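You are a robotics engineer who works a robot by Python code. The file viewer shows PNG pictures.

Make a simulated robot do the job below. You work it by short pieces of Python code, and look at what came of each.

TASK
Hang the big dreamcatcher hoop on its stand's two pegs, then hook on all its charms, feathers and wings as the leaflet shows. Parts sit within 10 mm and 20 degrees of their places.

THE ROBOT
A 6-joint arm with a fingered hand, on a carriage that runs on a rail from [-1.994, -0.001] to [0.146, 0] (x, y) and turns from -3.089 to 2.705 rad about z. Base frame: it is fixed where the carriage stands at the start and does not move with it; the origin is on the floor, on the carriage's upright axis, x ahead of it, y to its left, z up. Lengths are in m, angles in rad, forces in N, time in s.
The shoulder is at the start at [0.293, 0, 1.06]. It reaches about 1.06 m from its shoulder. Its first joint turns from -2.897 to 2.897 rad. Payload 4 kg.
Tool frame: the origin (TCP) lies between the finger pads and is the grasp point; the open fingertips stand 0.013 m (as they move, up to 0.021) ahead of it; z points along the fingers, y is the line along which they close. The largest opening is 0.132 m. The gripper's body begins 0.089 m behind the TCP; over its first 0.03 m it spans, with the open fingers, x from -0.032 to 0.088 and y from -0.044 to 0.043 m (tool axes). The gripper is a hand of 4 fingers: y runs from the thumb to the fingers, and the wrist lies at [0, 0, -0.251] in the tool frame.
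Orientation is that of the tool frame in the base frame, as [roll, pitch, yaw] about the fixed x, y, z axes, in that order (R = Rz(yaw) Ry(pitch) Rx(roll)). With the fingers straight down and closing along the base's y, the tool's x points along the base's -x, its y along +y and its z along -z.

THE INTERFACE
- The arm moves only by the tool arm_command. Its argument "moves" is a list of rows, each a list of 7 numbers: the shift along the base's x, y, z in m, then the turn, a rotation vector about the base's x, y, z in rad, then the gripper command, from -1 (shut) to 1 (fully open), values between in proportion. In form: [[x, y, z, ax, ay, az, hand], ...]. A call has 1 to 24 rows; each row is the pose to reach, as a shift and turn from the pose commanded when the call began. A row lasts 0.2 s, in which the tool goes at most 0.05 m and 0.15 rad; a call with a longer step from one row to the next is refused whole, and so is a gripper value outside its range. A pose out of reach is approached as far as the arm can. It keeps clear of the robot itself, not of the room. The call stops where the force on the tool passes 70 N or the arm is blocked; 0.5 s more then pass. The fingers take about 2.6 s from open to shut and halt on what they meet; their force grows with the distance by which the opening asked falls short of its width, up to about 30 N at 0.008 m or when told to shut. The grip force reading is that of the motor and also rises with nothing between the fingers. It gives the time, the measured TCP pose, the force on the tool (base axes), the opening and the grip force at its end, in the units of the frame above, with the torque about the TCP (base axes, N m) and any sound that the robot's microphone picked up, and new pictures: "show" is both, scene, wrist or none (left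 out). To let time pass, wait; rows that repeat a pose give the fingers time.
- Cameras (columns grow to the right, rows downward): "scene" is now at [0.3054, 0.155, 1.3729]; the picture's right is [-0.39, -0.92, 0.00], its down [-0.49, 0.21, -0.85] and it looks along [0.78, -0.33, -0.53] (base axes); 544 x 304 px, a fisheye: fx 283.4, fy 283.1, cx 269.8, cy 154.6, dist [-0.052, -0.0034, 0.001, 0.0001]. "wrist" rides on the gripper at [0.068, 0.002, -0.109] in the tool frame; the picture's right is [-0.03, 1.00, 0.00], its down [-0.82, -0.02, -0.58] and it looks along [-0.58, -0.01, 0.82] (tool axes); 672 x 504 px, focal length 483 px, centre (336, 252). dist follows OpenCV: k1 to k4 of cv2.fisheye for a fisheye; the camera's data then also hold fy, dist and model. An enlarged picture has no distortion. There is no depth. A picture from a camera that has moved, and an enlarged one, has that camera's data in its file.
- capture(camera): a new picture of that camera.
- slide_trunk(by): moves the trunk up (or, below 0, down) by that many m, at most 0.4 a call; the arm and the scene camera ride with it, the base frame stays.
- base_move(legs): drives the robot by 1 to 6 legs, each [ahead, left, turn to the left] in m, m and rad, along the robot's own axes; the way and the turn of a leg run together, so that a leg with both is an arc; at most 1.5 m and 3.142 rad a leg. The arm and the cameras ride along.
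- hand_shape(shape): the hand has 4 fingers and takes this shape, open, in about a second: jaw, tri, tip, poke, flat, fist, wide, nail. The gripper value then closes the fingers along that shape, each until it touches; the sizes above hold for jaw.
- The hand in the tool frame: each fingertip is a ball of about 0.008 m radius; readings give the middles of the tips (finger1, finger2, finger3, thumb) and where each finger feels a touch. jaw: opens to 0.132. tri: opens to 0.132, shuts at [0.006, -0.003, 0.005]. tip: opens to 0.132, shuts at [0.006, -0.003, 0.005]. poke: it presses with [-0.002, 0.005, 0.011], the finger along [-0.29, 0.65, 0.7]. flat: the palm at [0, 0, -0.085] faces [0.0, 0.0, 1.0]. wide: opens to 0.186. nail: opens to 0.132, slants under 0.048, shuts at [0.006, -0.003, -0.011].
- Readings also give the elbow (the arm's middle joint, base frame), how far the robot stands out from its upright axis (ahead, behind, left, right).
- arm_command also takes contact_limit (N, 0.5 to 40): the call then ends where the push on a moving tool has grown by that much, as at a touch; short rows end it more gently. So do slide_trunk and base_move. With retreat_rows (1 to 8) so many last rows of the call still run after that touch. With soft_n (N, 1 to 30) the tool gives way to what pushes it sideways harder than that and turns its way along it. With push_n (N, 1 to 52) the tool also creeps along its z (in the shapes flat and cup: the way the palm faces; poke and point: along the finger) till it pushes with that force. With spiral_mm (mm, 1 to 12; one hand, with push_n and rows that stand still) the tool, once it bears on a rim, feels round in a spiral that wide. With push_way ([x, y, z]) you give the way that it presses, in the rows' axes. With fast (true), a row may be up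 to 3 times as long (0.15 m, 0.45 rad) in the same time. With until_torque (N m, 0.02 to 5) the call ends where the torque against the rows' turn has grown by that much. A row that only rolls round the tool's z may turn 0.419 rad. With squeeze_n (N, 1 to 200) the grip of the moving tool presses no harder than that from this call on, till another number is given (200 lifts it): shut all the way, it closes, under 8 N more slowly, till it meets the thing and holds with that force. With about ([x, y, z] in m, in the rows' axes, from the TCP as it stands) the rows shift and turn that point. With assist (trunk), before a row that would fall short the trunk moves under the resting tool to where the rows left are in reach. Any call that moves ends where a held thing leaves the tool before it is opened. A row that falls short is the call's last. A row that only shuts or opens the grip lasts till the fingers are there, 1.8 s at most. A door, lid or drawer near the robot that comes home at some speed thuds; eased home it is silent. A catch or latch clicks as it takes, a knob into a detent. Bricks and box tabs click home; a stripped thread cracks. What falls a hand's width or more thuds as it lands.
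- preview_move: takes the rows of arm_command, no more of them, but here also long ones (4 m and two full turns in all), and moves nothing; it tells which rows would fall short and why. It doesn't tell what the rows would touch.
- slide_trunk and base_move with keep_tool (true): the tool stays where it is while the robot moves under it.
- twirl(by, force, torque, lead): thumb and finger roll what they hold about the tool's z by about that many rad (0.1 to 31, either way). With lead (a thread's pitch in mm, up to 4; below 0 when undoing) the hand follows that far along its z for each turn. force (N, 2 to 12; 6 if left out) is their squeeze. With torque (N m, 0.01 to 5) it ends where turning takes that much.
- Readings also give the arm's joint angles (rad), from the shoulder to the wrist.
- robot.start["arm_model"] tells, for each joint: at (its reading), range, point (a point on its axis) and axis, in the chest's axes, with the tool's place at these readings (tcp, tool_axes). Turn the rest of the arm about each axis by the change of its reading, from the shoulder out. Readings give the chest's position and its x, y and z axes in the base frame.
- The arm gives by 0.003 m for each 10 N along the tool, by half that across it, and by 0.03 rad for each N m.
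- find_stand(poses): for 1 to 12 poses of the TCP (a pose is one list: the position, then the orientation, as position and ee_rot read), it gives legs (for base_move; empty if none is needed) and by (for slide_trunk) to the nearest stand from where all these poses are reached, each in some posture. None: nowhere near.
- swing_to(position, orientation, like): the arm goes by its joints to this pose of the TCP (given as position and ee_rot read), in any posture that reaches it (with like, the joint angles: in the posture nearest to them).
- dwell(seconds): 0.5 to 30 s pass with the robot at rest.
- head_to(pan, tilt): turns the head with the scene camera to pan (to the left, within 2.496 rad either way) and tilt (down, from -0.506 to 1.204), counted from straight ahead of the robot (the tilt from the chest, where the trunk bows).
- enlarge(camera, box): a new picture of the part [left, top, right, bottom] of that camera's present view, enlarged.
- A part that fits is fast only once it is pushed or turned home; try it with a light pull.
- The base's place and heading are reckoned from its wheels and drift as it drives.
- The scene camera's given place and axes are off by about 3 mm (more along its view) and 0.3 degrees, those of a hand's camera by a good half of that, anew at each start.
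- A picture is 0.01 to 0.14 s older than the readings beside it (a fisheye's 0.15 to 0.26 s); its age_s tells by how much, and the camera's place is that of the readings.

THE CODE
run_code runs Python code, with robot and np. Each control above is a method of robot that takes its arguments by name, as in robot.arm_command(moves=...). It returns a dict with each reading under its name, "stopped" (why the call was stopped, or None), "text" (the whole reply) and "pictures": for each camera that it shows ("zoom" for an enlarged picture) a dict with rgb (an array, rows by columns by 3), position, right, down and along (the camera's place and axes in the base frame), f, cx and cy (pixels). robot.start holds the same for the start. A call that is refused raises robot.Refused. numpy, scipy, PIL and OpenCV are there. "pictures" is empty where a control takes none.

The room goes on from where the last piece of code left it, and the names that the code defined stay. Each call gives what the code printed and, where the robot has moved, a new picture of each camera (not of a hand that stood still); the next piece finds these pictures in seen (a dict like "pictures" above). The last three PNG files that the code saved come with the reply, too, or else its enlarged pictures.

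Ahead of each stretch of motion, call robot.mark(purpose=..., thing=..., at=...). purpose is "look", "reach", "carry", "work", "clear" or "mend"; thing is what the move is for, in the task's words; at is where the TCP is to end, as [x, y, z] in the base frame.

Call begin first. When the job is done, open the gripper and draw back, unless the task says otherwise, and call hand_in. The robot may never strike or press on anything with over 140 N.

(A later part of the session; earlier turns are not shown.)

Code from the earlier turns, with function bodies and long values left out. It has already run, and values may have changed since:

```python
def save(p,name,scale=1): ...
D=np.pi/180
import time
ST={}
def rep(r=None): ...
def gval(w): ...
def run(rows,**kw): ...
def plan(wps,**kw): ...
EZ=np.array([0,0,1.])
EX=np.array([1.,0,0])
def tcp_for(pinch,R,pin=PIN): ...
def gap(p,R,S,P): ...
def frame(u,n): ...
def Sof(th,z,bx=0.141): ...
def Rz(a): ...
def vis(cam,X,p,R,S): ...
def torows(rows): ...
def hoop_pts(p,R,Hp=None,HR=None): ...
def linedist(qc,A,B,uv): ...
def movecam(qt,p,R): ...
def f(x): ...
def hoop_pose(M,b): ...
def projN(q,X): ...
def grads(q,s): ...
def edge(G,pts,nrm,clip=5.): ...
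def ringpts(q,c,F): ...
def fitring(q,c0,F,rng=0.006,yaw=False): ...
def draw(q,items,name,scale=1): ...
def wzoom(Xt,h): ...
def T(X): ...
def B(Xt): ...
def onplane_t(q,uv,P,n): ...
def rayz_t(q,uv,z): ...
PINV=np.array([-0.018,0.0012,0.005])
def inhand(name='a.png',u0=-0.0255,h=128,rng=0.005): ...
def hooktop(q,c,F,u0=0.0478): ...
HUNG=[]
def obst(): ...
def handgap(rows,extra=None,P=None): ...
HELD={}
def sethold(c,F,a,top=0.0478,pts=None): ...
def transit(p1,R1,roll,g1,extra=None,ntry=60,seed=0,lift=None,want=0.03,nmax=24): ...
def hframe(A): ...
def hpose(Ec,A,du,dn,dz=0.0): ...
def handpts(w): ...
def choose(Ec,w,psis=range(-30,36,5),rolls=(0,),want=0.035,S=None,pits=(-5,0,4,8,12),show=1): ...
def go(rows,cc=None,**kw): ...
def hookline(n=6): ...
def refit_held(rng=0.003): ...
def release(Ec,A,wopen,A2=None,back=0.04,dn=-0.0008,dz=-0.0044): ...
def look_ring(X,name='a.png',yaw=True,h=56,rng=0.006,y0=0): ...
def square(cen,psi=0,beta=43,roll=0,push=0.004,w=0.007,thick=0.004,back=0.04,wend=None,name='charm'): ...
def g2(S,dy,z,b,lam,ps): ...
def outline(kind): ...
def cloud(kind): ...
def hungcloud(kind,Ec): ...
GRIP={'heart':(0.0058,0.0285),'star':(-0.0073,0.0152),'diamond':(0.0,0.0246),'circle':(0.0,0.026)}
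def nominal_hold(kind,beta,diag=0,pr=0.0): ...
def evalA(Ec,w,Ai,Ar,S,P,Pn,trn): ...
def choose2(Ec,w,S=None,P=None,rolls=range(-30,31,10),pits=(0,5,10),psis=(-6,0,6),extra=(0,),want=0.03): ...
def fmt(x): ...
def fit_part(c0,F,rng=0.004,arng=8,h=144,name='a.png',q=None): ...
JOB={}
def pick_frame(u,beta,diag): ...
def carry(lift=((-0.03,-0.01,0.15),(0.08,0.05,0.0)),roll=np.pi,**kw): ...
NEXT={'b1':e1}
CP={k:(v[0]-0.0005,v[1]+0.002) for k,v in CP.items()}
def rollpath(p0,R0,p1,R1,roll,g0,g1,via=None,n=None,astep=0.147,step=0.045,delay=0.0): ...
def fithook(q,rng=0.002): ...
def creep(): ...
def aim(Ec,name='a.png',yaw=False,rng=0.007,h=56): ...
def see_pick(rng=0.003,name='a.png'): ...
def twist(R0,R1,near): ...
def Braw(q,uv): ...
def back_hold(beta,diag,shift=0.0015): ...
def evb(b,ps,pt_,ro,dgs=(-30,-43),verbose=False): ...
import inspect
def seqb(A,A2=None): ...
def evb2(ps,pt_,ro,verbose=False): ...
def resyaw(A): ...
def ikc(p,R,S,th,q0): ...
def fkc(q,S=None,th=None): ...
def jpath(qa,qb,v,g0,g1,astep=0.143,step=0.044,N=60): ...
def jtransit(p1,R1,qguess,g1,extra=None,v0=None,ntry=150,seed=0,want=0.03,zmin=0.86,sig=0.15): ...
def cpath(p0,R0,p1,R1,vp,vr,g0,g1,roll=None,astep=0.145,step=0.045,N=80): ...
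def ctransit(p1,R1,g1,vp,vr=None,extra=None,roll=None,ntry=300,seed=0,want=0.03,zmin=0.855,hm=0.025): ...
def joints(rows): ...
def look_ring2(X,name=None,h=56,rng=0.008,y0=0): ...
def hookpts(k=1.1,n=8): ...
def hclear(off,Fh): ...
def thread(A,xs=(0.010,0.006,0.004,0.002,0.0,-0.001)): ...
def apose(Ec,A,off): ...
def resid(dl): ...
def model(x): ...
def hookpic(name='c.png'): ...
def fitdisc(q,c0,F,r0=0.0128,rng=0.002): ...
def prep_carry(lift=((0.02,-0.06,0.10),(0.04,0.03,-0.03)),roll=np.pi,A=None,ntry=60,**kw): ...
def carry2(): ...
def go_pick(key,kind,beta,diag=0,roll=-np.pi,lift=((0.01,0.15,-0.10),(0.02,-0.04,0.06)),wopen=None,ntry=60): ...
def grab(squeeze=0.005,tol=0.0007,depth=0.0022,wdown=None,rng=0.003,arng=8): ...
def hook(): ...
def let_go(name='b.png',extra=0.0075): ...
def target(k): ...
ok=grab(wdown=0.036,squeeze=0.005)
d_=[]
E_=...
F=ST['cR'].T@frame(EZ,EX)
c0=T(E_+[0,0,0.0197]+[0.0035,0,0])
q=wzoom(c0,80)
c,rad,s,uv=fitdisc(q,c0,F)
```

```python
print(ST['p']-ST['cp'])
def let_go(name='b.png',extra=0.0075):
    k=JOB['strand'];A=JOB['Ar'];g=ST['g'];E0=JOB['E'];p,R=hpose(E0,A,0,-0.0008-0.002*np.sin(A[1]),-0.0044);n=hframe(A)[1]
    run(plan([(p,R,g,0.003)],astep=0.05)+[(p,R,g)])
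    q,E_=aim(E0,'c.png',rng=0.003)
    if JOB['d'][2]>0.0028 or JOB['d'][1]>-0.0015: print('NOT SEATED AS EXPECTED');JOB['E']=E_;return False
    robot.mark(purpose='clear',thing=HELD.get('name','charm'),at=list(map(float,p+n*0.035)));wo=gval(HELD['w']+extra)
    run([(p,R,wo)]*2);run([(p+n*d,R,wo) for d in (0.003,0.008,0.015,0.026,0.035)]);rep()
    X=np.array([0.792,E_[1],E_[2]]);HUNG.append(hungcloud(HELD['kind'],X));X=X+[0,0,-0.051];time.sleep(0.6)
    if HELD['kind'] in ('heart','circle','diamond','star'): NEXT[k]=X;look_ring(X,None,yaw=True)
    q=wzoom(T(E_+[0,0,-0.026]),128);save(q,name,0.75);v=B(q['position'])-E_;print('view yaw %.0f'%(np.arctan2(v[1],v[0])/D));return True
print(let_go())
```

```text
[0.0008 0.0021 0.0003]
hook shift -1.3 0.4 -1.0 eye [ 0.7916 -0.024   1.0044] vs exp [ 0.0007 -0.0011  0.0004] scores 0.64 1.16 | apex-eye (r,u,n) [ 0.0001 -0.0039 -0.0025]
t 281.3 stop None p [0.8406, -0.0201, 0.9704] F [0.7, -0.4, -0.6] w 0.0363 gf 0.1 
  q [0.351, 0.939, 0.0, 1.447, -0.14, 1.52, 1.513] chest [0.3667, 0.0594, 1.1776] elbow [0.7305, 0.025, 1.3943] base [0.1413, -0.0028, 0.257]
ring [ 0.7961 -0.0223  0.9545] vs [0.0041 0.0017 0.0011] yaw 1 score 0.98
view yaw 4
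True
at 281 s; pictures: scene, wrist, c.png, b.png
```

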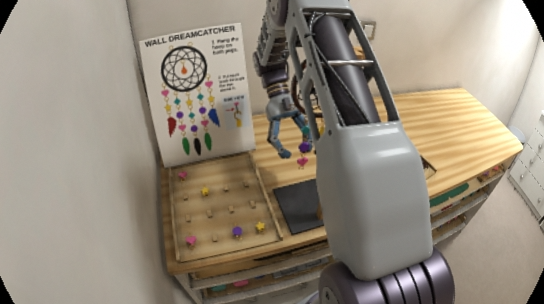

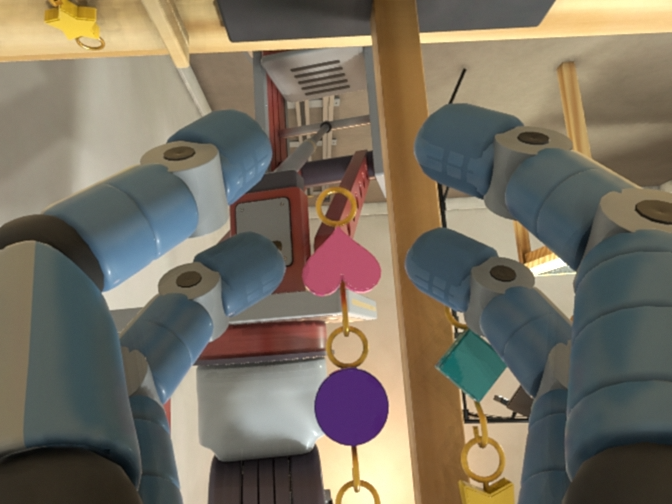

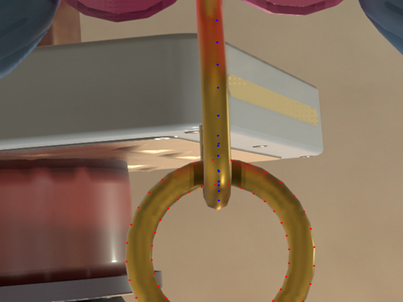

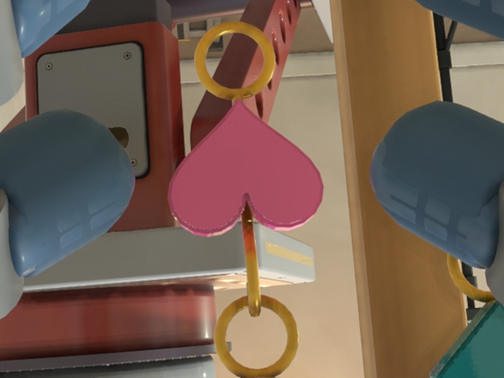

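```python
exec(inspect.getsource(let_go).replace('-0.0044','-0.0039'))
NEXT['b4']=np.array([0.792,-0.023,0.9538]);target('b3');print(JOB['Ec'])
for b in (38,44,50):
  for dg in (0,10,20,28):
    nominal_hold('circle',b*D,dg*D);res=choose2(JOB['Ec'],0.0256,rolls=range(-30,31,5),pits=(0,5,10),psis=(-5,0,5));print(b,dg,fmt(res[0]) if res else None)
```

```text
[ 0.792  -0.0655  0.9952]
38 0 score 25.5 yaw 5 pitch 10 roll -30 extra yaw 0 | arm 0.023 fingers 0.0052 body 0.0092 bend 1.46
38 10 score 31.2 yaw 5 pitch 10 roll -25 extra yaw 0 | arm 0.028 fingers 0.0069 body 0.0092 bend 1.47
38 20 score 33.6 yaw 5 pitch 10 roll -10 extra yaw 0 | arm 0.027 fingers 0.0038 body 0.0091 bend 1.46
38 28 score 36.1 yaw 5 pitch 10 roll -5 extra yaw 0 | arm 0.029 fingers 0.0038 body 0.0091 bend 1.47
44 0 score 32.5 yaw 5 pitch 10 roll -30 extra yaw 0 | arm 0.030 fingers 0.0038 body 0.0092 bend 1.34
44 10 score 36.0 yaw 0 pitch 10 roll -25 extra yaw 0 | arm 0.030 fingers 0.0034 body 0.0092 bend 1.40
44 20 score 38.0 yaw 0 pitch 10 roll -15 extra yaw 0 | arm 0.032 fingers 0.0064 body 0.0092 bend 1.40
44 28 score 40.0 yaw 0 pitch 10 roll -5 extra yaw 0 | arm 0.033 fingers 0.0048 body 0.0092 bend 1.39
50 0 score 30.5 yaw 0 pitch 0 roll -30 extra yaw 0 | arm 0.025 fingers 0.0018 body 0.0089 bend 1.43
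50 10 score 40.0 yaw 0 pitch 0 roll -25 extra yaw 0 | arm 0.031 fingers 0.0033 body 0.0089 bend 1.45
50 20 score 40.0 yaw 0 pitch 5 roll -15 extra yaw 0 | arm 0.036 fingers 0.0033 body 0.0091 bend 1.37
50 28 score 41.0 yaw 0 pitch 5 roll -10 extra yaw 0 | arm 0.038 fingers 0.0037 body 0.0091 bend 1.39
at 281 s; pictures: none, as the robot has not moved
```

```python
print(go_pick('c2','circle',45,22,wopen=0.037))
prep_carry(A=(0,8,-12),lift=((0.02,-0.02,0.06),(0.08,0.10,-0.04)),ntry=80)
ok=grab(wdown=0.035);print(ok)
```

```text
20 rows; arm gaps [0.0359 0.0448 0.0298 0.0841] bend 1.08..1.51 reach 0.652 hand gap mid 0.053 ends 0.023 0.052 via [[0.0, 0.29, -0.06], [0.11, -0.08, 0.04]]
t 285.7 stop None p [0.7224, 0.1791, 0.8682] F [-0.1, -0.2, 0.4] w 0.0364 gf 0.0 
  q [0.155, 0.946, 0.0, 1.88, 0.38, 1.065, -1.407] chest [0.3667, 0.0595, 1.1776] elbow [0.7306, 0.0975, 1.3927] base [0.1413, -0.0028, 0.257]
part centre [0.7323 0.1728 0.826 ] moved [-0.0002 -0.0012  0.    ] angle -0.1 z by size 0.8283 scores 0.87 0.61
(np.float64(0.870977701888901), np.float64(0.6076362668294163))
24 rows; arm gaps [0.0307 0.0344 0.0347 0.0613] bend 1.07..1.49 reach 0.666 hand gap mid 0.021 ends 0.043 0.011 via [[-0.02, 0.04, 0.0], [0.12, 0.19, -0.03]]
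part centre [0.7323 0.1732 0.826 ] moved [-0.      0.0003  0.    ] angle 0.2 z by size 0.8264 scores 0.90 0.72
force [-0.3, -0.3, -0.5] None
touch [None, [-0.0175, 0.0134, 0.0071], [-0.0175, -0.0123, 0.0065], None] [0.0177, 0.0203, -0.02, -0.0177] 0.2
in hand: eye moved (r,u,n) [ 0.0004 -0.0004  0.0002] angle 0.4 twist 1 scores 0.90 0.58 [None, [-0.0182, 0.0131, 0.0064], [-0.0186, -0.0132, 0.0056], None] t 289.7
True
at 290 s; pictures: scene, wrist, a.png
```

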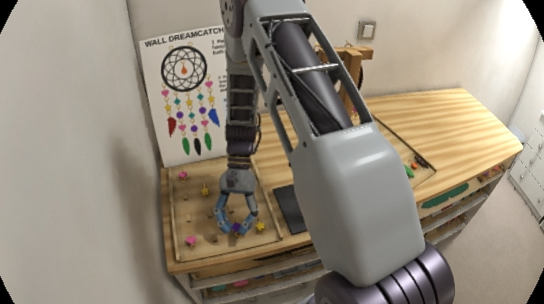

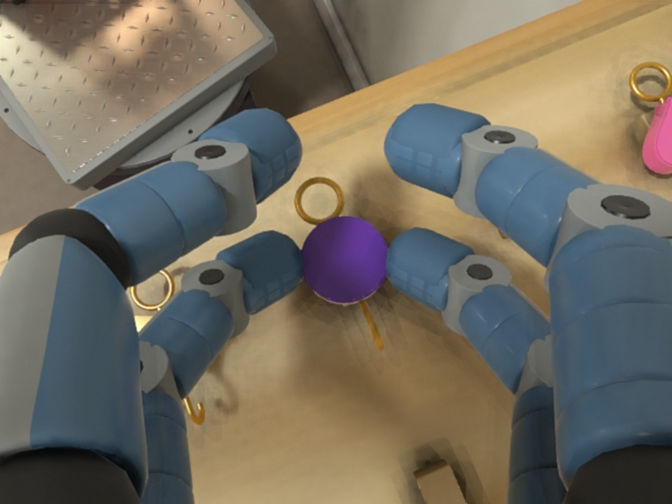

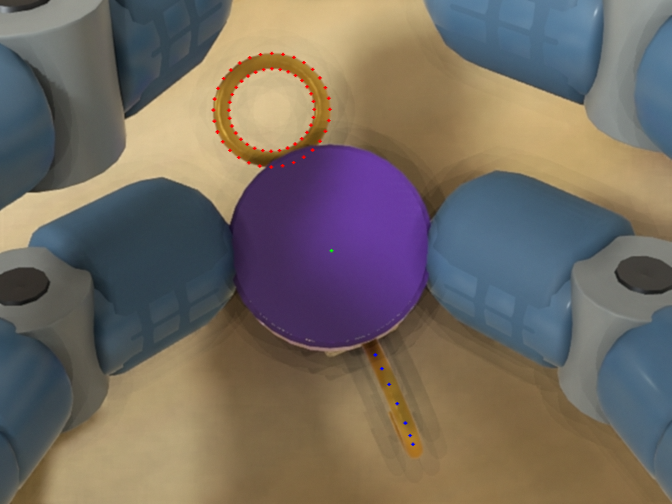

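```python
carry2();print(hook())
```

```text
t 295.0 stop None p [0.8261, -0.0755, 0.9653] F [-0.5, 0.4, -0.4] w 0.021 gf 0.1 
  q [0.323, 0.899, 0.0, 1.581, -0.433, 1.398, 2.047] chest [0.3667, 0.0594, 1.1776] elbow [0.7228, 0.0378, 1.413] base [0.1413, -0.0028, 0.257]
[None, [-0.0178, 0.0123, 0.0064], [-0.0175, -0.0131, 0.0061], None]
hook shift -0.4 -0.4 -0.8 eye [ 0.7945 -0.0656  0.9939] vs exp [ 0.0025 -0.0001 -0.0013] scores 0.81 1.00 | apex-eye (r,u,n) [-0.0001  0.0018  0.0156]
hook shift 1.4 0.1 -1.0 eye [ 0.7932 -0.066   0.9941] vs exp [-0.0012 -0.0004  0.0002] scores 0.81 1.04 | apex-eye (r,u,n) [0.0021 0.002  0.0101]
hook shift -1.2 -0.1 -0.4 eye [ 0.7923 -0.0667  0.9947] vs exp [-0.001  -0.0008  0.0006] scores 0.73 1.10 | apex-eye (r,u,n) [ 0.     -0.0024 -0.0015]
True
at 298 s; pictures: scene, wrist, b.png, c.png
```

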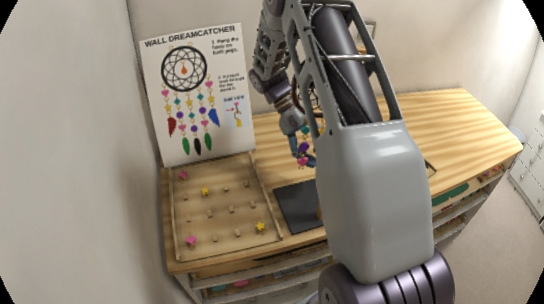

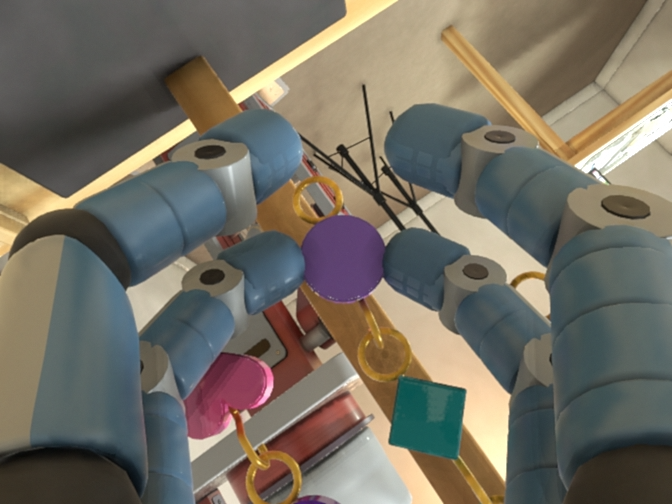

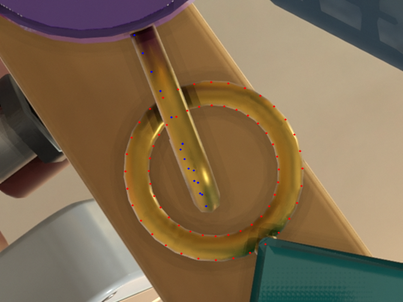

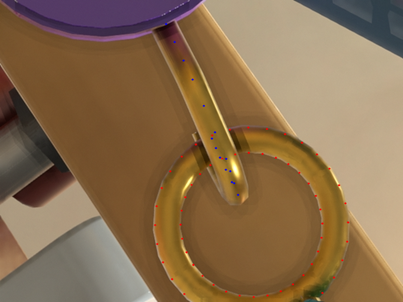

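```python
p_,R_=hpose(JOB['E'],JOB['Ar'],0,-0.001,-0.004);print(handgap([(p_,R_,gval(0.033))]))
print(let_go())
target('b2');print(JOB['Ec'])
for b in (42,46,50,54):
    nominal_hold('heart',b*D,0);res=choose2(JOB['Ec'],0.0285,rolls=range(-30,31,5),pits=(0,5,10,15),psis=(-6,0,6));print(b,fmt(res[0]) if res else None)
```

```text
[0.0027]
hook shift 0.2 0.2 -2.5 eye [ 0.7922 -0.0669  0.9945] vs exp [-0.0001 -0.0001 -0.0001] scores 0.63 1.09 | apex-eye (r,u,n) [ 0.001  -0.0033 -0.0015]
t 301.8 stop None p [0.8427, -0.0768, 0.9571] F [-0.4, 0.0, 0.1] w 0.0329 gf 0.0 
  q [0.325, 0.941, 0.0, 1.513, -0.433, 1.421, 2.033] chest [0.3666, 0.0594, 1.1776] elbow [0.7319, 0.0331, 1.3949] base [0.1412, -0.0028, 0.257]
ring [ 0.7959 -0.0696  0.9443] vs [ 0.0039 -0.0027  0.0008] yaw 0 score 0.83
view yaw 1
True
[ 0.792  -0.1105  1.006 ]
42 score 26.7 yaw 0 pitch 10 roll -5 extra yaw 0 | arm 0.019 fingers 0.0022 body 0.0063 bend 1.42
46 score 26.3 yaw -6 pitch 5 roll -10 extra yaw 0 | arm 0.018 fingers 0.0032 body 0.0059 bend 1.45
50 score 25.6 yaw -6 pitch 0 roll -10 extra yaw 0 | arm 0.018 fingers 0.0024 body 0.0057 bend 1.46
54 score 23.3 yaw -6 pitch 0 roll -10 extra yaw 0 | arm 0.017 fingers 0.0017 body 0.0057 bend 1.38
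at 302 s; pictures: scene, wrist, c.png, b.png
```

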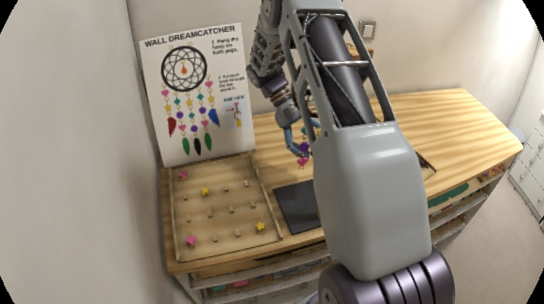

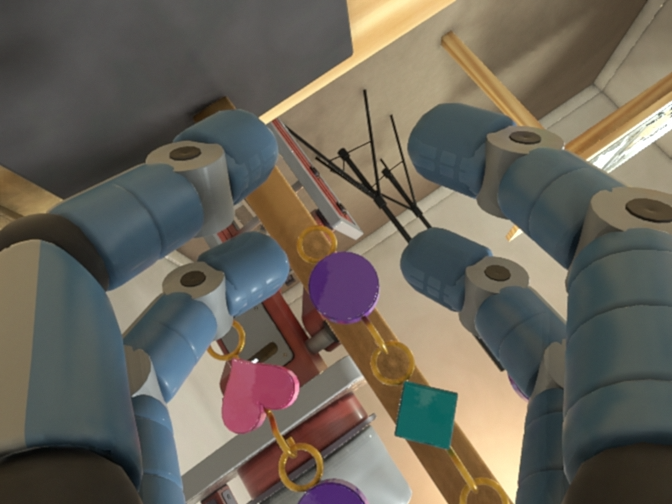

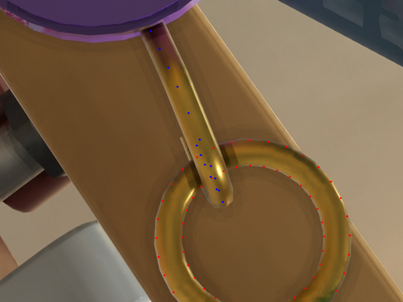

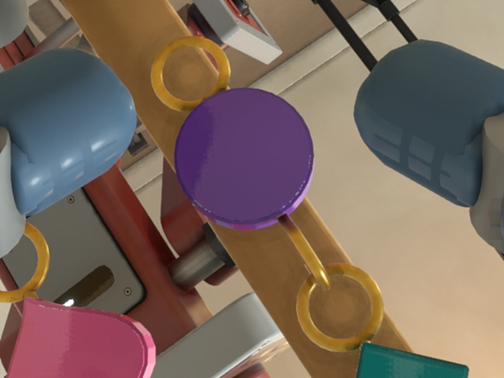

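```python
P=obst();nominal_hold('heart',44*D,0)
for A_ in ((0,10,-5),(-6,5,-10)):
    print(A_,gap(*hpose(JOB['Ec'],np.array(A_)*D,0,-0.001,-0.004),ST['S'],P),gap(*hpose(JOB['Ec'],np.array(A_)*D,0.003,0.022),ST['S'],P))
for th in (0.257,0.4):
  for zc in (1.10,1.14,1.18,1.22,1.26):
    res=choose2(JOB['Ec'],0.0285,S=Sof(th,zc),rolls=range(-30,11,10),pits=(0,5,10),psis=(-5,0,5));print(th,zc,fmt(res[0]) if res else None)
```

```text
(0, 10, -5) [0.0739 0.0883 0.0188 0.0403 1.317  0.6137] [0.0638 0.0781 0.0265 0.0618 1.3753 0.6354]
(-6, 5, -10) [0.0528 0.0669 0.0182 0.0487 1.4278 0.6316] [0.0417 0.0561 0.0201 0.0701 1.4893 0.6539]
0.257 1.1 score 13.5 yaw -5 pitch 5 roll 0 extra yaw 0 | arm 0.004 fingers 0.0027 body 0.0060 bend 1.54
0.257 1.14 score 21.8 yaw -5 pitch 10 roll -10 extra yaw 0 | arm 0.015 fingers 0.0041 body 0.0063 bend 1.40
0.257 1.18 score 25.6 yaw -5 pitch 10 roll -10 extra yaw 0 | arm 0.019 fingers 0.0041 body 0.0063 bend 1.39
0.257 1.22 score 23.3 yaw -5 pitch 10 roll -10 extra yaw 0 | arm 0.017 fingers 0.0041 body 0.0063 bend 1.40
0.257 1.26 score 16.2 yaw 0 pitch 10 roll -10 extra yaw 0 | arm 0.010 fingers 0.0019 body 0.0062 bend 1.42
0.4 1.1 score 8.7 yaw 0 pitch 5 roll -30 extra yaw 0 | arm 0.002 fingers 0.0029 body 0.0061 bend 1.52
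0.4 1.14 score 13.7 yaw 0 pitch 10 roll 0 extra yaw 0 | arm 0.008 fingers 0.0012 body 0.0064 bend 1.44
0.4 1.18 score 17.6 yaw 0 pitch 10 roll 0 extra yaw 0 | arm 0.012 fingers 0.0012 body 0.0064 bend 1.43
0.4 1.22 score 18.3 yaw -5 pitch 10 roll -10 extra yaw 0 | arm 0.012 fingers 0.0041 body 0.0063 bend 1.43
0.4 1.26 score 11.4 yaw -5 pitch 10 roll -10 extra yaw 0 | arm 0.005 fingers 0.0041 body 0.0063 bend 1.48
at 302 s; pictures: none, as the robot has not moved
```

```python
res=[]
for b in (40,43,46):
    nominal_hold('heart',b*D,0);res+=[(x,b) for x in choose2(JOB['Ec'],0.0285,rolls=(-4,-8,-12),pits=(5,8,11),psis=(-4,-2,0))[:2]]
res.sort(reverse=True)
for x,b in res[:4]: print(b,fmt(x))
x,b=res[0]
print(go_pick('h3','heart',b,0,wopen=0.038))
prep_carry(A=x[1:4],lift=((0.02,-0.06,0.06),(0.10,0.10,-0.02)),ntry=120)
ok=grab(wdown=0.036,squeeze=0.005);print(ok)
```

```text
46 score 27.5 yaw -4 pitch 5 roll -8 extra yaw 0 | arm 0.018 fingers 0.0029 body 0.0059 bend 1.44
40 score 27.2 yaw -2 pitch 11 roll -8 extra yaw 0 | arm 0.019 fingers 0.0035 body 0.0063 bend 1.44
43 score 27.0 yaw -2 pitch 8 roll -8 extra yaw 0 | arm 0.018 fingers 0.0028 body 0.0061 bend 1.44
43 score 26.9 yaw -2 pitch 11 roll -8 extra yaw 0 | arm 0.019 fingers 0.0035 body 0.0063 bend 1.38
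25 rows; arm gaps [0.0301 0.0356 0.0325 0.0681] bend 1.25..1.51 reach 0.678 hand gap mid 0.042 ends 0.024 0.031 via [[0.05, 0.34, -0.1], [0.08, -0.15, 0.08]]
t 307.7 stop None p [0.729, 0.3034, 0.8696] F [0.1, 0.7, -0.5] w 0.038 gf 0.0 
  q [-0.164, 1.035, 0.0, 1.623, 0.312, 1.253, -1.372] chest [0.3667, 0.0594, 1.1776] elbow [0.7162, 0.2182, 1.3591] base [0.1413, -0.0028, 0.257]
part centre [0.732  0.3003 0.826 ] moved [-0.0005 -0.0017  0.    ] angle 0.2 z by size 0.8278 scores 0.91 0.67
(np.float64(0.912830933699466), np.float64(0.6725402533730279))
23 rows; arm gaps [0.0339 0.0479 0.025  0.0622] bend 1.20..1.62 reach 0.688 hand gap mid 0.028 ends 0.037 0.010 via [[-0.05, -0.06, -0.02], [0.18, 0.07, 0.11]]
part centre [0.7329 0.3012 0.826 ] moved [0.0009 0.0009 0.    ] angle 0.5 z by size 0.8259 scores 0.94 0.81
part centre [0.7332 0.3016 0.826 ] moved [0.0003 0.0004 0.    ] angle 0.5 z by size 0.8269 scores 0.94 0.84
force [-0.1, 0.6, 0.4] None
touch [None, [-0.0156, 0.0139, 0.0079], [-0.0165, -0.0142, 0.0086], None] [0.0184, 0.0212, -0.0211, -0.0188] 0.0
in hand: eye moved (r,u,n) [ 0.0005 -0.0025 -0.0012] angle 0.8 twist -1 scores 0.92 0.70 [None, [-0.0168, 0.0137, 0.0075], [-0.0169, -0.0143, 0.0067], None] t 312.5
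True
at 313 s; pictures: scene, wrist, a.png
```

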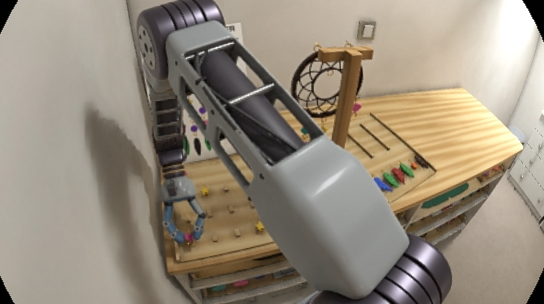

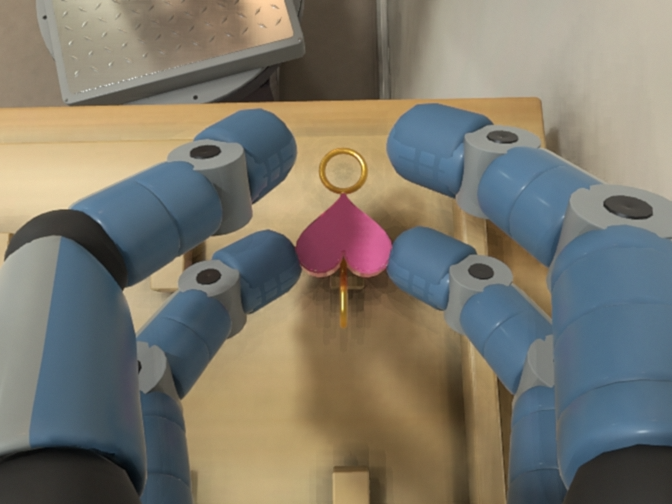

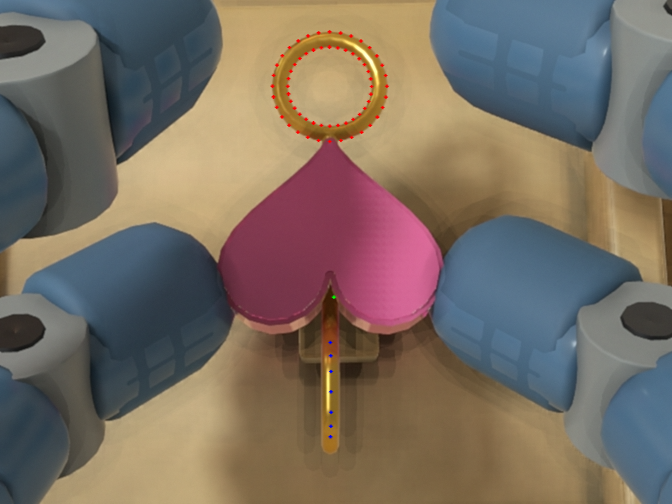

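```python
d_=[]
for i in range(3):
    time.sleep(0.8);d_.append(creep())
print(d_)
res=choose2(JOB['Ec'],0.0285,rolls=(-12,-8,-4),pits=(2,5,8,11),psis=(-6,-4,-2,0))
for x in res[:3]: print(fmt(x))
print([fmt(x) for x in res if x[1:4]==(-4,5,-8)])
```

```text
[np.float64(0.0233486391099379), np.float64(0.0037890600412613822), np.float64(-9.819832230366958e-05)]
score 24.8 yaw -6 pitch 8 roll -12 extra yaw 0 | arm 0.018 fingers 0.0032 body 0.0062 bend 1.39
score 24.4 yaw -6 pitch 5 roll -12 extra yaw 0 | arm 0.018 fingers 0.0026 body 0.0060 bend 1.45
score 23.8 yaw -6 pitch 5 roll -8 extra yaw 0 | arm 0.016 fingers 0.0027 body 0.0059 bend 1.45
['score 23.8 yaw -4 pitch 5 roll -8 extra yaw 0 | arm 0.018 fingers 0.0017 body 0.0059 bend 1.44']
at 313 s; pictures: 496_zoom.png, 497_zoom.png, 498_zoom.png
```

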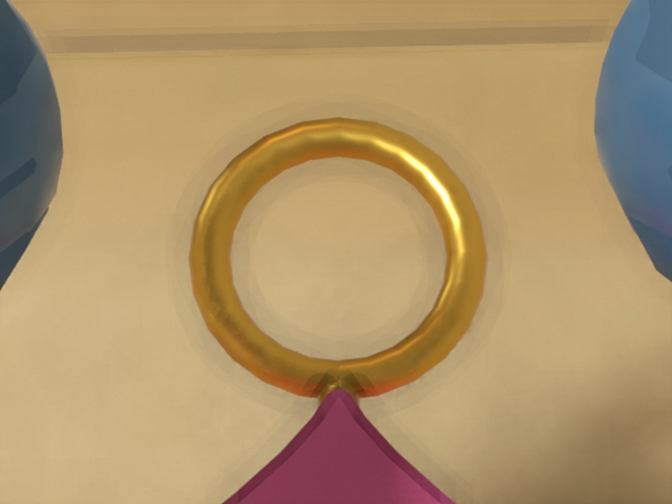

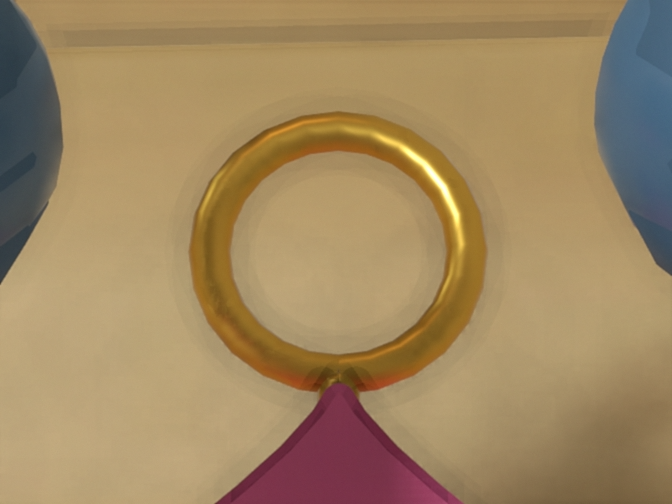

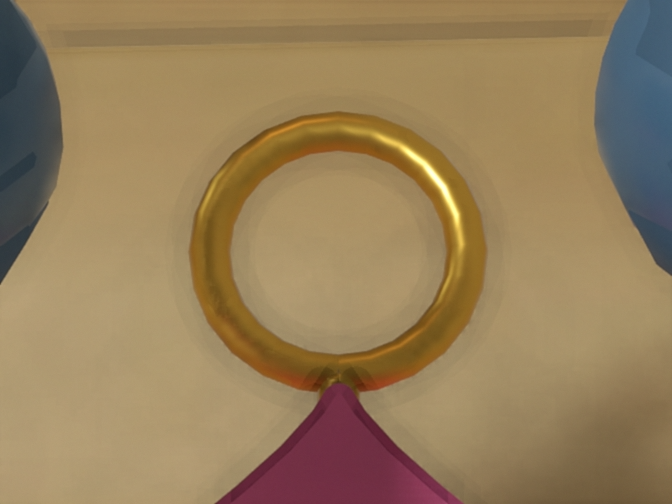

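```python
JOB['Ai']=JOB['Ar']=np.array([-4,7,-10])*D
carry2();print(hook())
```

```text
t 317.6 stop None p [0.8262, -0.1163, 0.9821] F [-0.1, 0.6, -0.3] w 0.0219 gf 0.1 
  q [0.506, 0.857, 0.0, 1.525, -0.232, 1.398, 1.56] chest [0.3667, 0.0594, 1.1776] elbow [0.7041, -0.0217, 1.4253] base [0.1413, -0.0028, 0.257]
[None, [-0.0173, 0.0143, 0.0079], [-0.0164, -0.0149, 0.0064], None]
hook shift -0.3 -0.4 0.4 eye [ 0.7942 -0.1103  1.0062] vs exp [0.0022 0.0002 0.0002] scores 0.88 1.18 | apex-eye (r,u,n) [-0.0003  0.0005  0.0156]
hook shift 0.5 0.1 0.6 eye [ 0.7931 -0.1107  1.0059] vs exp [-0.0011 -0.0004 -0.0003] scores 0.87 1.19 | apex-eye (r,u,n) [0.0011 0.0027 0.01  ]
hook shift -0.5 0.1 0.7 eye [ 0.7933 -0.1116  1.0057] vs exp [ 0.0003 -0.0008 -0.0002] scores 0.84 1.18 | apex-eye (r,u,n) [ 0.0006 -0.0013 -0.0025]
True
at 320 s; pictures: scene, wrist, b.png, c.png
```

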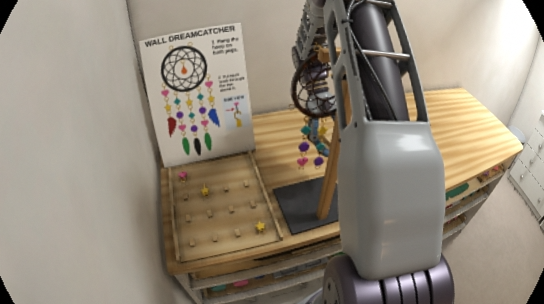

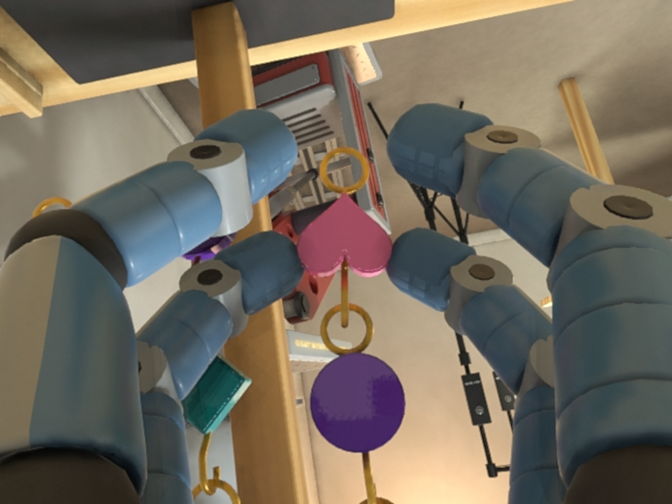

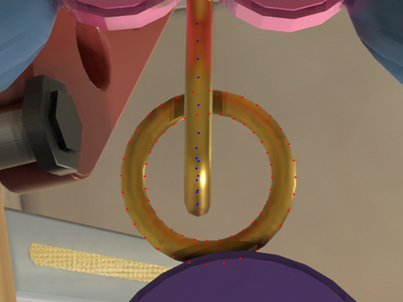

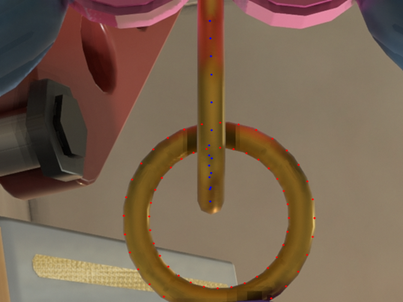

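```python
p_,R_=hpose(JOB['E'],JOB['Ar'],0,-0.001,-0.004);print(handgap([(p_,R_,gval(0.035))]))
print(let_go(extra=0.0065))
target('b1');print(JOB['Ec'])
for b in (34,38,42,46):
    nominal_hold('star',b*D,0);res=choose2(JOB['Ec'],0.0152,rolls=range(-30,31,5),pits=(0,5,10),psis=(-5,0,5));print(b,fmt(res[0]) if res else None)
```

```text
[0.0024]
hook shift -0.7 -0.3 0.3 eye [ 0.7935 -0.1113  1.0056] vs exp [ 0.0002  0.0002 -0.0001] scores 0.65 1.16 | apex-eye (r,u,n) [-0.0004 -0.0039 -0.0017]
t 323.3 stop None p [0.8453, -0.1174, 0.9762] F [-0.8, -0.1, -0.4] w 0.0341 gf 0.0 
  q [0.501, 0.902, 0.0, 1.449, -0.229, 1.428, 1.555] chest [0.3667, 0.0594, 1.1776] elbow [0.7145, -0.0283, 1.4079] base [0.1413, -0.0028, 0.257]
ring [ 0.7963 -0.1124  0.9551] vs [ 0.0043 -0.0011  0.0005] yaw -2 score 0.98
view yaw -3
True
[ 0.792  -0.1463  1.0965]
34 score 40.0 yaw 0 pitch 5 roll -15 extra yaw 0 | arm 0.031 fingers 0.0045 body 0.0096 bend 1.77
38 score 40.0 yaw 0 pitch 5 roll -15 extra yaw 0 | arm 0.037 fingers 0.0033 body 0.0096 bend 1.70
42 score 41.0 yaw 0 pitch 0 roll -20 extra yaw 0 | arm 0.037 fingers 0.0034 body 0.0097 bend 1.70
46 score 40.0 yaw 0 pitch 0 roll -25 extra yaw 0 | arm 0.036 fingers 0.0047 body 0.0096 bend 1.62
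at 323 s; pictures: scene, wrist, c.png, b.png
```

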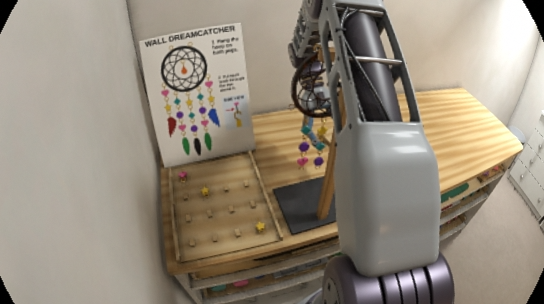

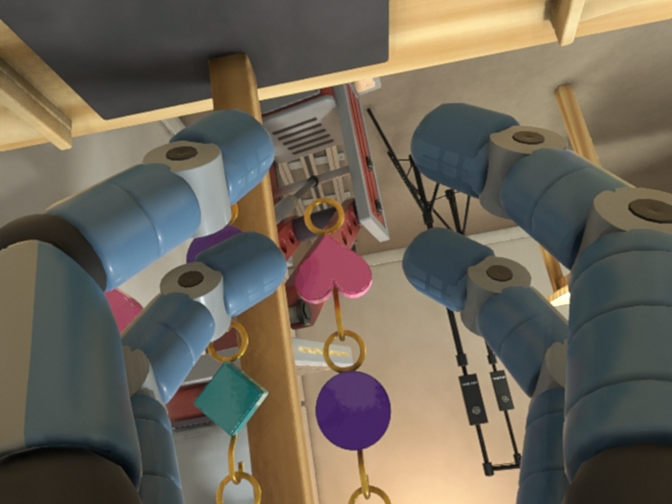

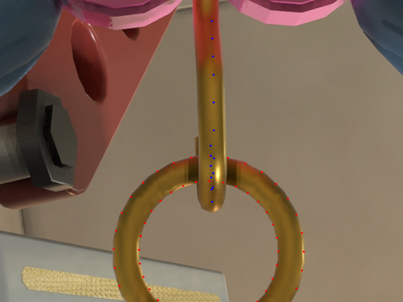

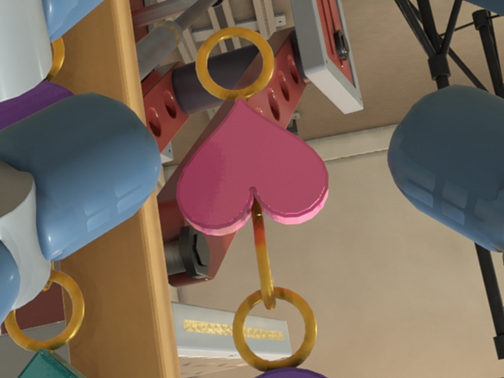

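```python
print(go_pick('s3','star',38,0,wopen=0.031,lift=((0.08,0.15,0.0),(0.08,0.0,0.04)),ntry=120))
prep_carry(A=(0,5,-15),lift=((0.02,0.03,0.04),(0.12,0.05,0.04)),ntry=120)
ok=grab(wdown=0.027,squeeze=0.005,tol=0.001);print(ok)
```

```text
23 rows; arm gaps [0.0471 0.0622 0.0227 0.0608] bend 0.96..1.48 reach 0.659 hand gap mid 0.025 ends 0.024 0.052 via [[0.07, 0.15, 0.05], [0.07, -0.03, 0.07]]
t 328.4 stop None p [0.7125, 0.1095, 0.8691] F [-0.4, 0.6, 0.7] w 0.0317 gf 0.0 
  q [0.157, 0.887, 0.0, 1.955, 0.072, 0.956, -1.534] chest [0.3666, 0.0594, 1.1776] elbow [0.7185, 0.095, 1.4148] base [0.1413, -0.0028, 0.257]
part centre [0.7316 0.1092 0.826 ] moved [-0.0009 -0.0008  0.    ] angle 0.1 z by size 0.8282 scores 0.89 0.62
(np.float64(0.8892233241070606), np.float64(0.619237682114966))
24 rows; arm gaps [0.0307 0.0455 0.03   0.0703] bend 0.97..1.73 reach 0.699 hand gap mid 0.026 ends 0.045 0.011 via [[0.07, 0.04, 0.05], [0.14, 0.06, -0.0]]
part centre [0.7313 0.1093 0.826 ] moved [-0.0004  0.0002  0.    ] angle 0.4 z by size 0.8273 scores 0.94 0.76
force [-0.1, -0.5, 0.1] None
touch [None, [-0.0175, 0.0087, 0.0038], [-0.018, -0.0097, 0.0034], None] [0.0069, 0.0143, -0.0153, -0.0111] 4.9
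in hand: eye moved (r,u,n) [0.001  0.0018 0.0005] angle -0.4 twist -0 scores 0.91 0.68 [None, [-0.0176, 0.0078, 0.0036], [-0.018, -0.0088, 0.0041], None] t 337.1
True
at 337 s; pictures: scene, wrist, a.png
```

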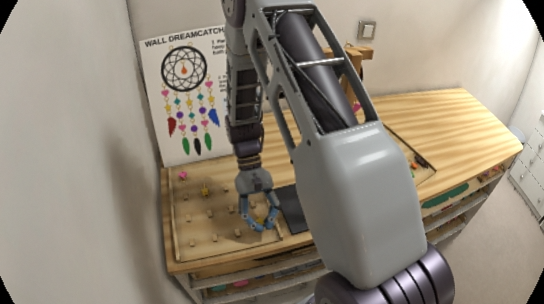

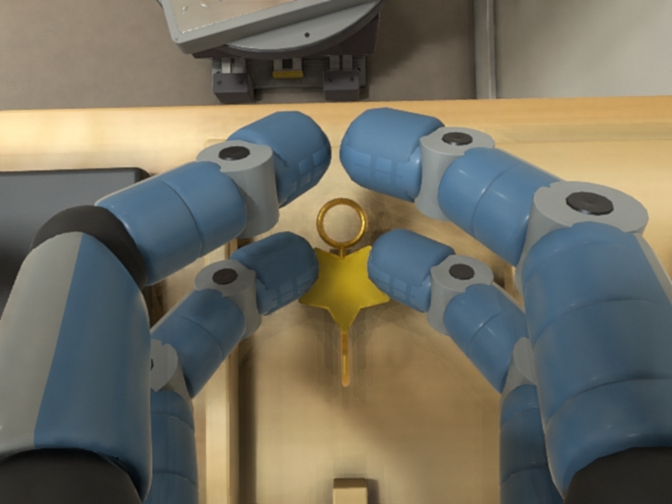

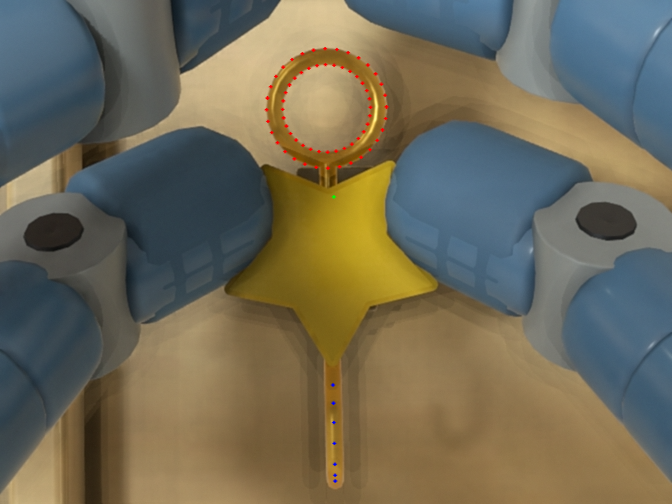

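```python
carry2();print(hook())
```

```text
t 342.3 stop None p [0.8232, -0.1563, 1.0539] F [0.3, -0.7, -0.9] w 0.0149 gf 5.3 
  q [0.524, 0.862, 0.0, 1.386, -0.36, 1.682, 1.553] chest [0.3667, 0.0594, 1.1776] elbow [0.7017, -0.0327, 1.4232] base [0.1413, -0.0028, 0.257]
[None, [-0.0178, 0.0082, 0.0051], [-0.0184, -0.0089, 0.0037], None]
hook shift 0.0 -0.0 -0.5 eye [ 0.795  -0.1485  1.0962] vs exp [ 0.003  -0.0022 -0.0003] scores 0.90 1.15 | apex-eye (r,u,n) [0.0024 0.0026 0.0149]
hook shift -0.2 -0.0 -0.5 eye [ 0.7945 -0.1493  1.0964] vs exp [-0.0005 -0.0008  0.0002] scores 0.90 1.16 | apex-eye (r,u,n) [0.0008 0.0026 0.0092]
hook shift -0.0 0.0 -0.4 eye [ 0.7935 -0.1496  1.0954] vs exp [-0.0011 -0.0003 -0.001 ] scores 0.85 1.21 | apex-eye (r,u,n) [ 0.0005 -0.0008 -0.0009]
True
at 345 s; pictures: scene, wrist, b.png, c.png
```

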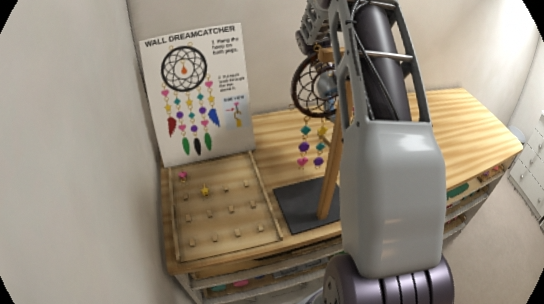

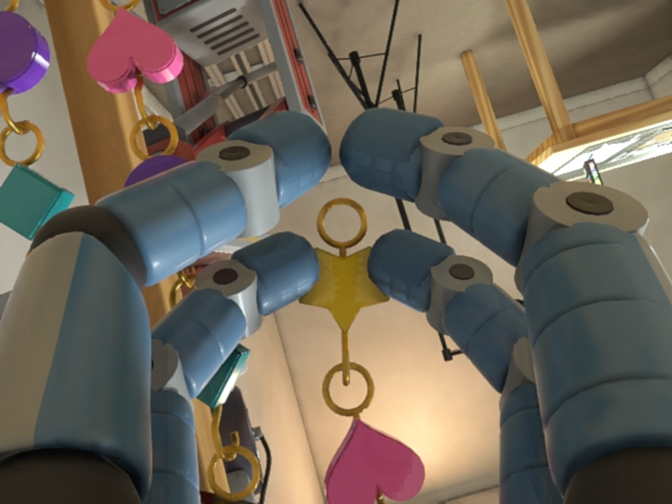

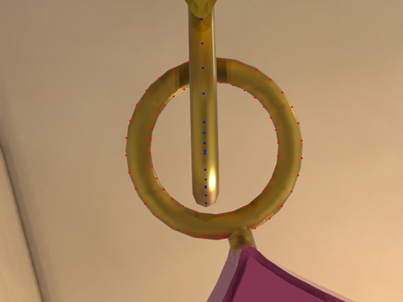

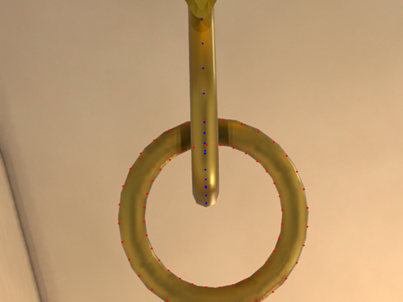

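```python
p_,R_=hpose(JOB['E'],JOB['Ar'],0,-0.001,-0.004);print(handgap([(p_,R_,gval(0.027))]))
print(let_go(extra=0.011))
NEXT['b5']=np.array([0.792,0.017,1.147]);target('b5');print(JOB['Ec']);P=obst()
for b in (16,20,24,28):
    R=pick_frame(EX,b*D,0);p=tcp_for(np.array([*CP['h1'],0.824])+EX*0.0058,R,PINV);print(b,'pick',gap(p,R,ST['S'],P),handgap([(p,R,gval(0.038))]))
    nominal_hold('heart',b*D,0);res=choose2(JOB['Ec'],0.0285,rolls=range(-10,36,5),pits=(5,10,15,20),psis=(-5,0,5));print('  ',fmt(res[0]) if res else None)
```

```text
[0.0037]
hook shift -0.4 0.2 -0.9 eye [ 0.7929 -0.15    1.0953] vs exp [-0.0006 -0.0003 -0.0001] scores 0.68 1.19 | apex-eye (r,u,n) [ 0.0009 -0.0033 -0.0007]
t 347.8 stop None p [0.8423, -0.1607, 1.0471] F [0.1, -0.5, 0.0] w 0.0252 gf 0.0 
  q [0.522, 0.915, 0.0, 1.295, -0.36, 1.719, 1.539] chest [0.3666, 0.0594, 1.1776] elbow [0.7126, -0.0357, 1.4045] base [0.1413, -0.0028, 0.257]
ring [ 0.794 -0.15   1.043] vs [ 0.002  -0.0001 -0.0012] yaw -4 score 0.90
view yaw -2
True
[0.792 0.017 1.147]
16 pick [0.1362 0.1235 0.0445 0.0392 1.1131 0.7251] [0.0225]
   score 32.0 yaw 0 pitch 20 roll 25 extra yaw 0 | arm 0.070 fingers 0.0045 body 0.0070 bend 1.96
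20 pick [0.13   0.1222 0.0348 0.0298 1.233  0.742 ] [0.0225]
   score 32.0 yaw 0 pitch 20 roll 25 extra yaw 0 | arm 0.068 fingers 0.0040 body 0.0070 bend 1.90
24 pick [0.1254 0.1164 0.017  0.012  1.3586 0.7587] [0.0225]
   score 34.0 yaw 0 pitch 15 roll 25 extra yaw 0 | arm 0.068 fingers 0.0030 body 0.0073 bend 1.92
28 pick [ 0.1225  0.1126 -0.0008 -0.0058  1.4945  0.7754] [0.0175]
   score 35.0 yaw 0 pitch 10 roll 30 extra yaw 0 | arm 0.062 fingers 0.0039 body 0.0070 bend 1.95
at 348 s; pictures: scene, wrist, c.png, b.png
```

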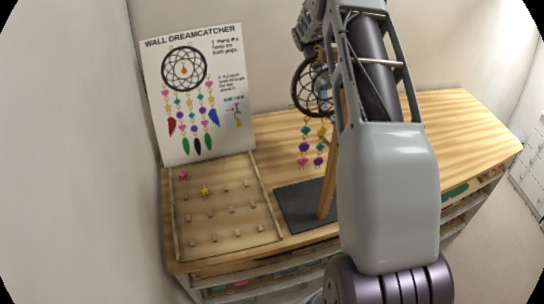

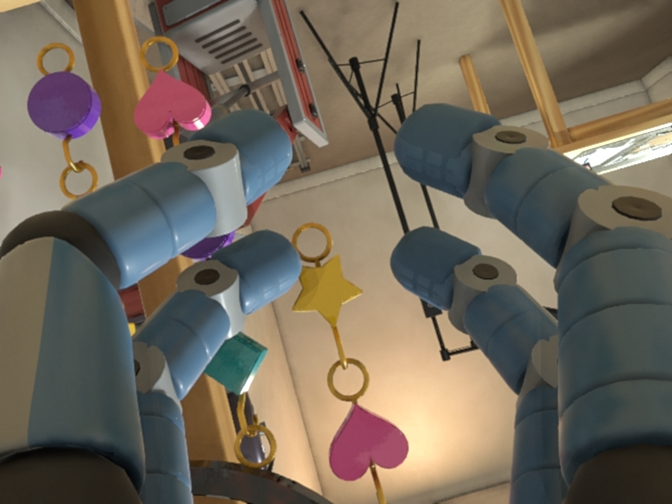

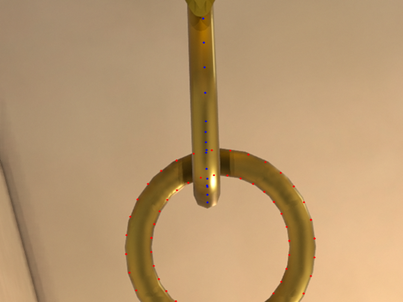

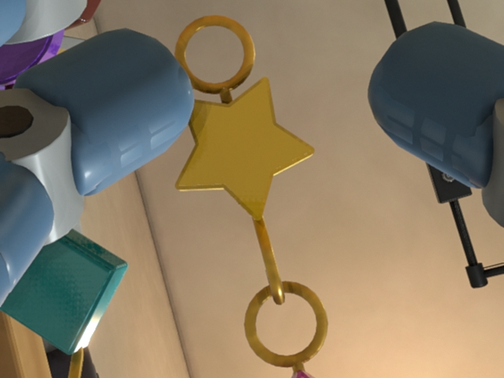

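```python
GRIP['heart']=(0.0049,0.0285);nominal_hold('heart',21*D,0)
res=choose2(JOB['Ec'],0.0285,rolls=range(15,36,5),pits=(13,16,19,22),psis=(-6,-3,0))
for x in res[:5]: print(fmt(x),'%.1f'%resyaw(x[1:4]))
x=[x for x in res if abs(resyaw(x[1:4]))<4.5 and x[-1]<1.95][0];print(fmt(x))
print(go_pick('h1','heart',21,0,wopen=0.038,lift=((0.06,0.12,0.02),(-0.03,-0.05,0.08)),ntry=120))
prep_carry(A=x[1:4],lift=((-0.04,-0.04,0.08),(0.06,0.08,-0.04)),ntry=120)
ok=grab(wdown=0.036,squeeze=0.005);print(ok)
```

```text
score 33.6 yaw 0 pitch 16 roll 25 extra yaw 0 | arm 0.069 fingers 0.0042 body 0.0072 bend 1.95 3.6
score 32.6 yaw 0 pitch 16 roll 30 extra yaw 0 | arm 0.067 fingers 0.0065 body 0.0071 bend 1.96 4.3
score 32.4 yaw 0 pitch 19 roll 25 extra yaw 0 | arm 0.068 fingers 0.0046 body 0.0071 bend 1.90 4.2
score 32.2 yaw 0 pitch 22 roll 20 extra yaw 0 | arm 0.065 fingers 0.0030 body 0.0072 bend 1.84 3.9
score 32.1 yaw -3 pitch 16 roll 25 extra yaw 0 | arm 0.065 fingers 0.0034 body 0.0071 bend 1.95 0.6
score 33.6 yaw 0 pitch 16 roll 25 extra yaw 0 | arm 0.069 fingers 0.0042 body 0.0072 bend 1.95
24 rows; arm gaps [0.0303 0.0367 0.0339 0.0313] bend 1.29..1.69 reach 0.743 hand gap mid 0.034 ends 0.023 0.031 via [[0.09, 0.18, -0.05], [-0.06, -0.13, 0.04]]
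t 353.1 stop None p [0.9749, 0.3018, 0.8647] F [0.8, 0.0, 0.0] w 0.0372 gf 0.0 
  q [-0.075, 1.211, 0.0, 0.99, 0.124, 1.288, -1.293] chest [0.3667, 0.0594, 1.1776] elbow [0.7529, 0.1924, 1.2897] base [0.1413, -0.0028, 0.257]
part centre [0.9787 0.3016 0.826 ] moved [-0.0048 -0.0004  0.    ] angle 0.3 z by size 0.8270 scores 0.90 0.67
(np.float64(0.9008437404849065), np.float64(0.6651317056523759))
20 rows; arm gaps [0.0758 0.085  0.0425 0.0375] bend 1.29..1.94 reach 0.735 hand gap mid 0.041 ends 0.044 0.012 via [[-0.12, -0.26, 0.25], [0.07, 0.13, -0.13]]
part centre [0.9792 0.3017 0.826 ] moved [0.0005 0.     0.    ] angle 0.4 z by size 0.8248 scores 0.92 0.70
force [0.2, -0.9, 0.2] None
touch [None, [-0.0195, 0.014, 0.0053], [-0.0203, -0.0146, 0.0049], None] [0.019, 0.0209, -0.021, -0.0185] 0.0
in hand: eye moved (r,u,n) [0.0015 0.0009 0.    ] angle -1.9 twist -1 scores 0.89 0.69 [None, [-0.02, 0.0147, 0.0048], [-0.0198, -0.0137, 0.0045], None] t 357.3
True
at 357 s; pictures: scene, wrist, a.png
```

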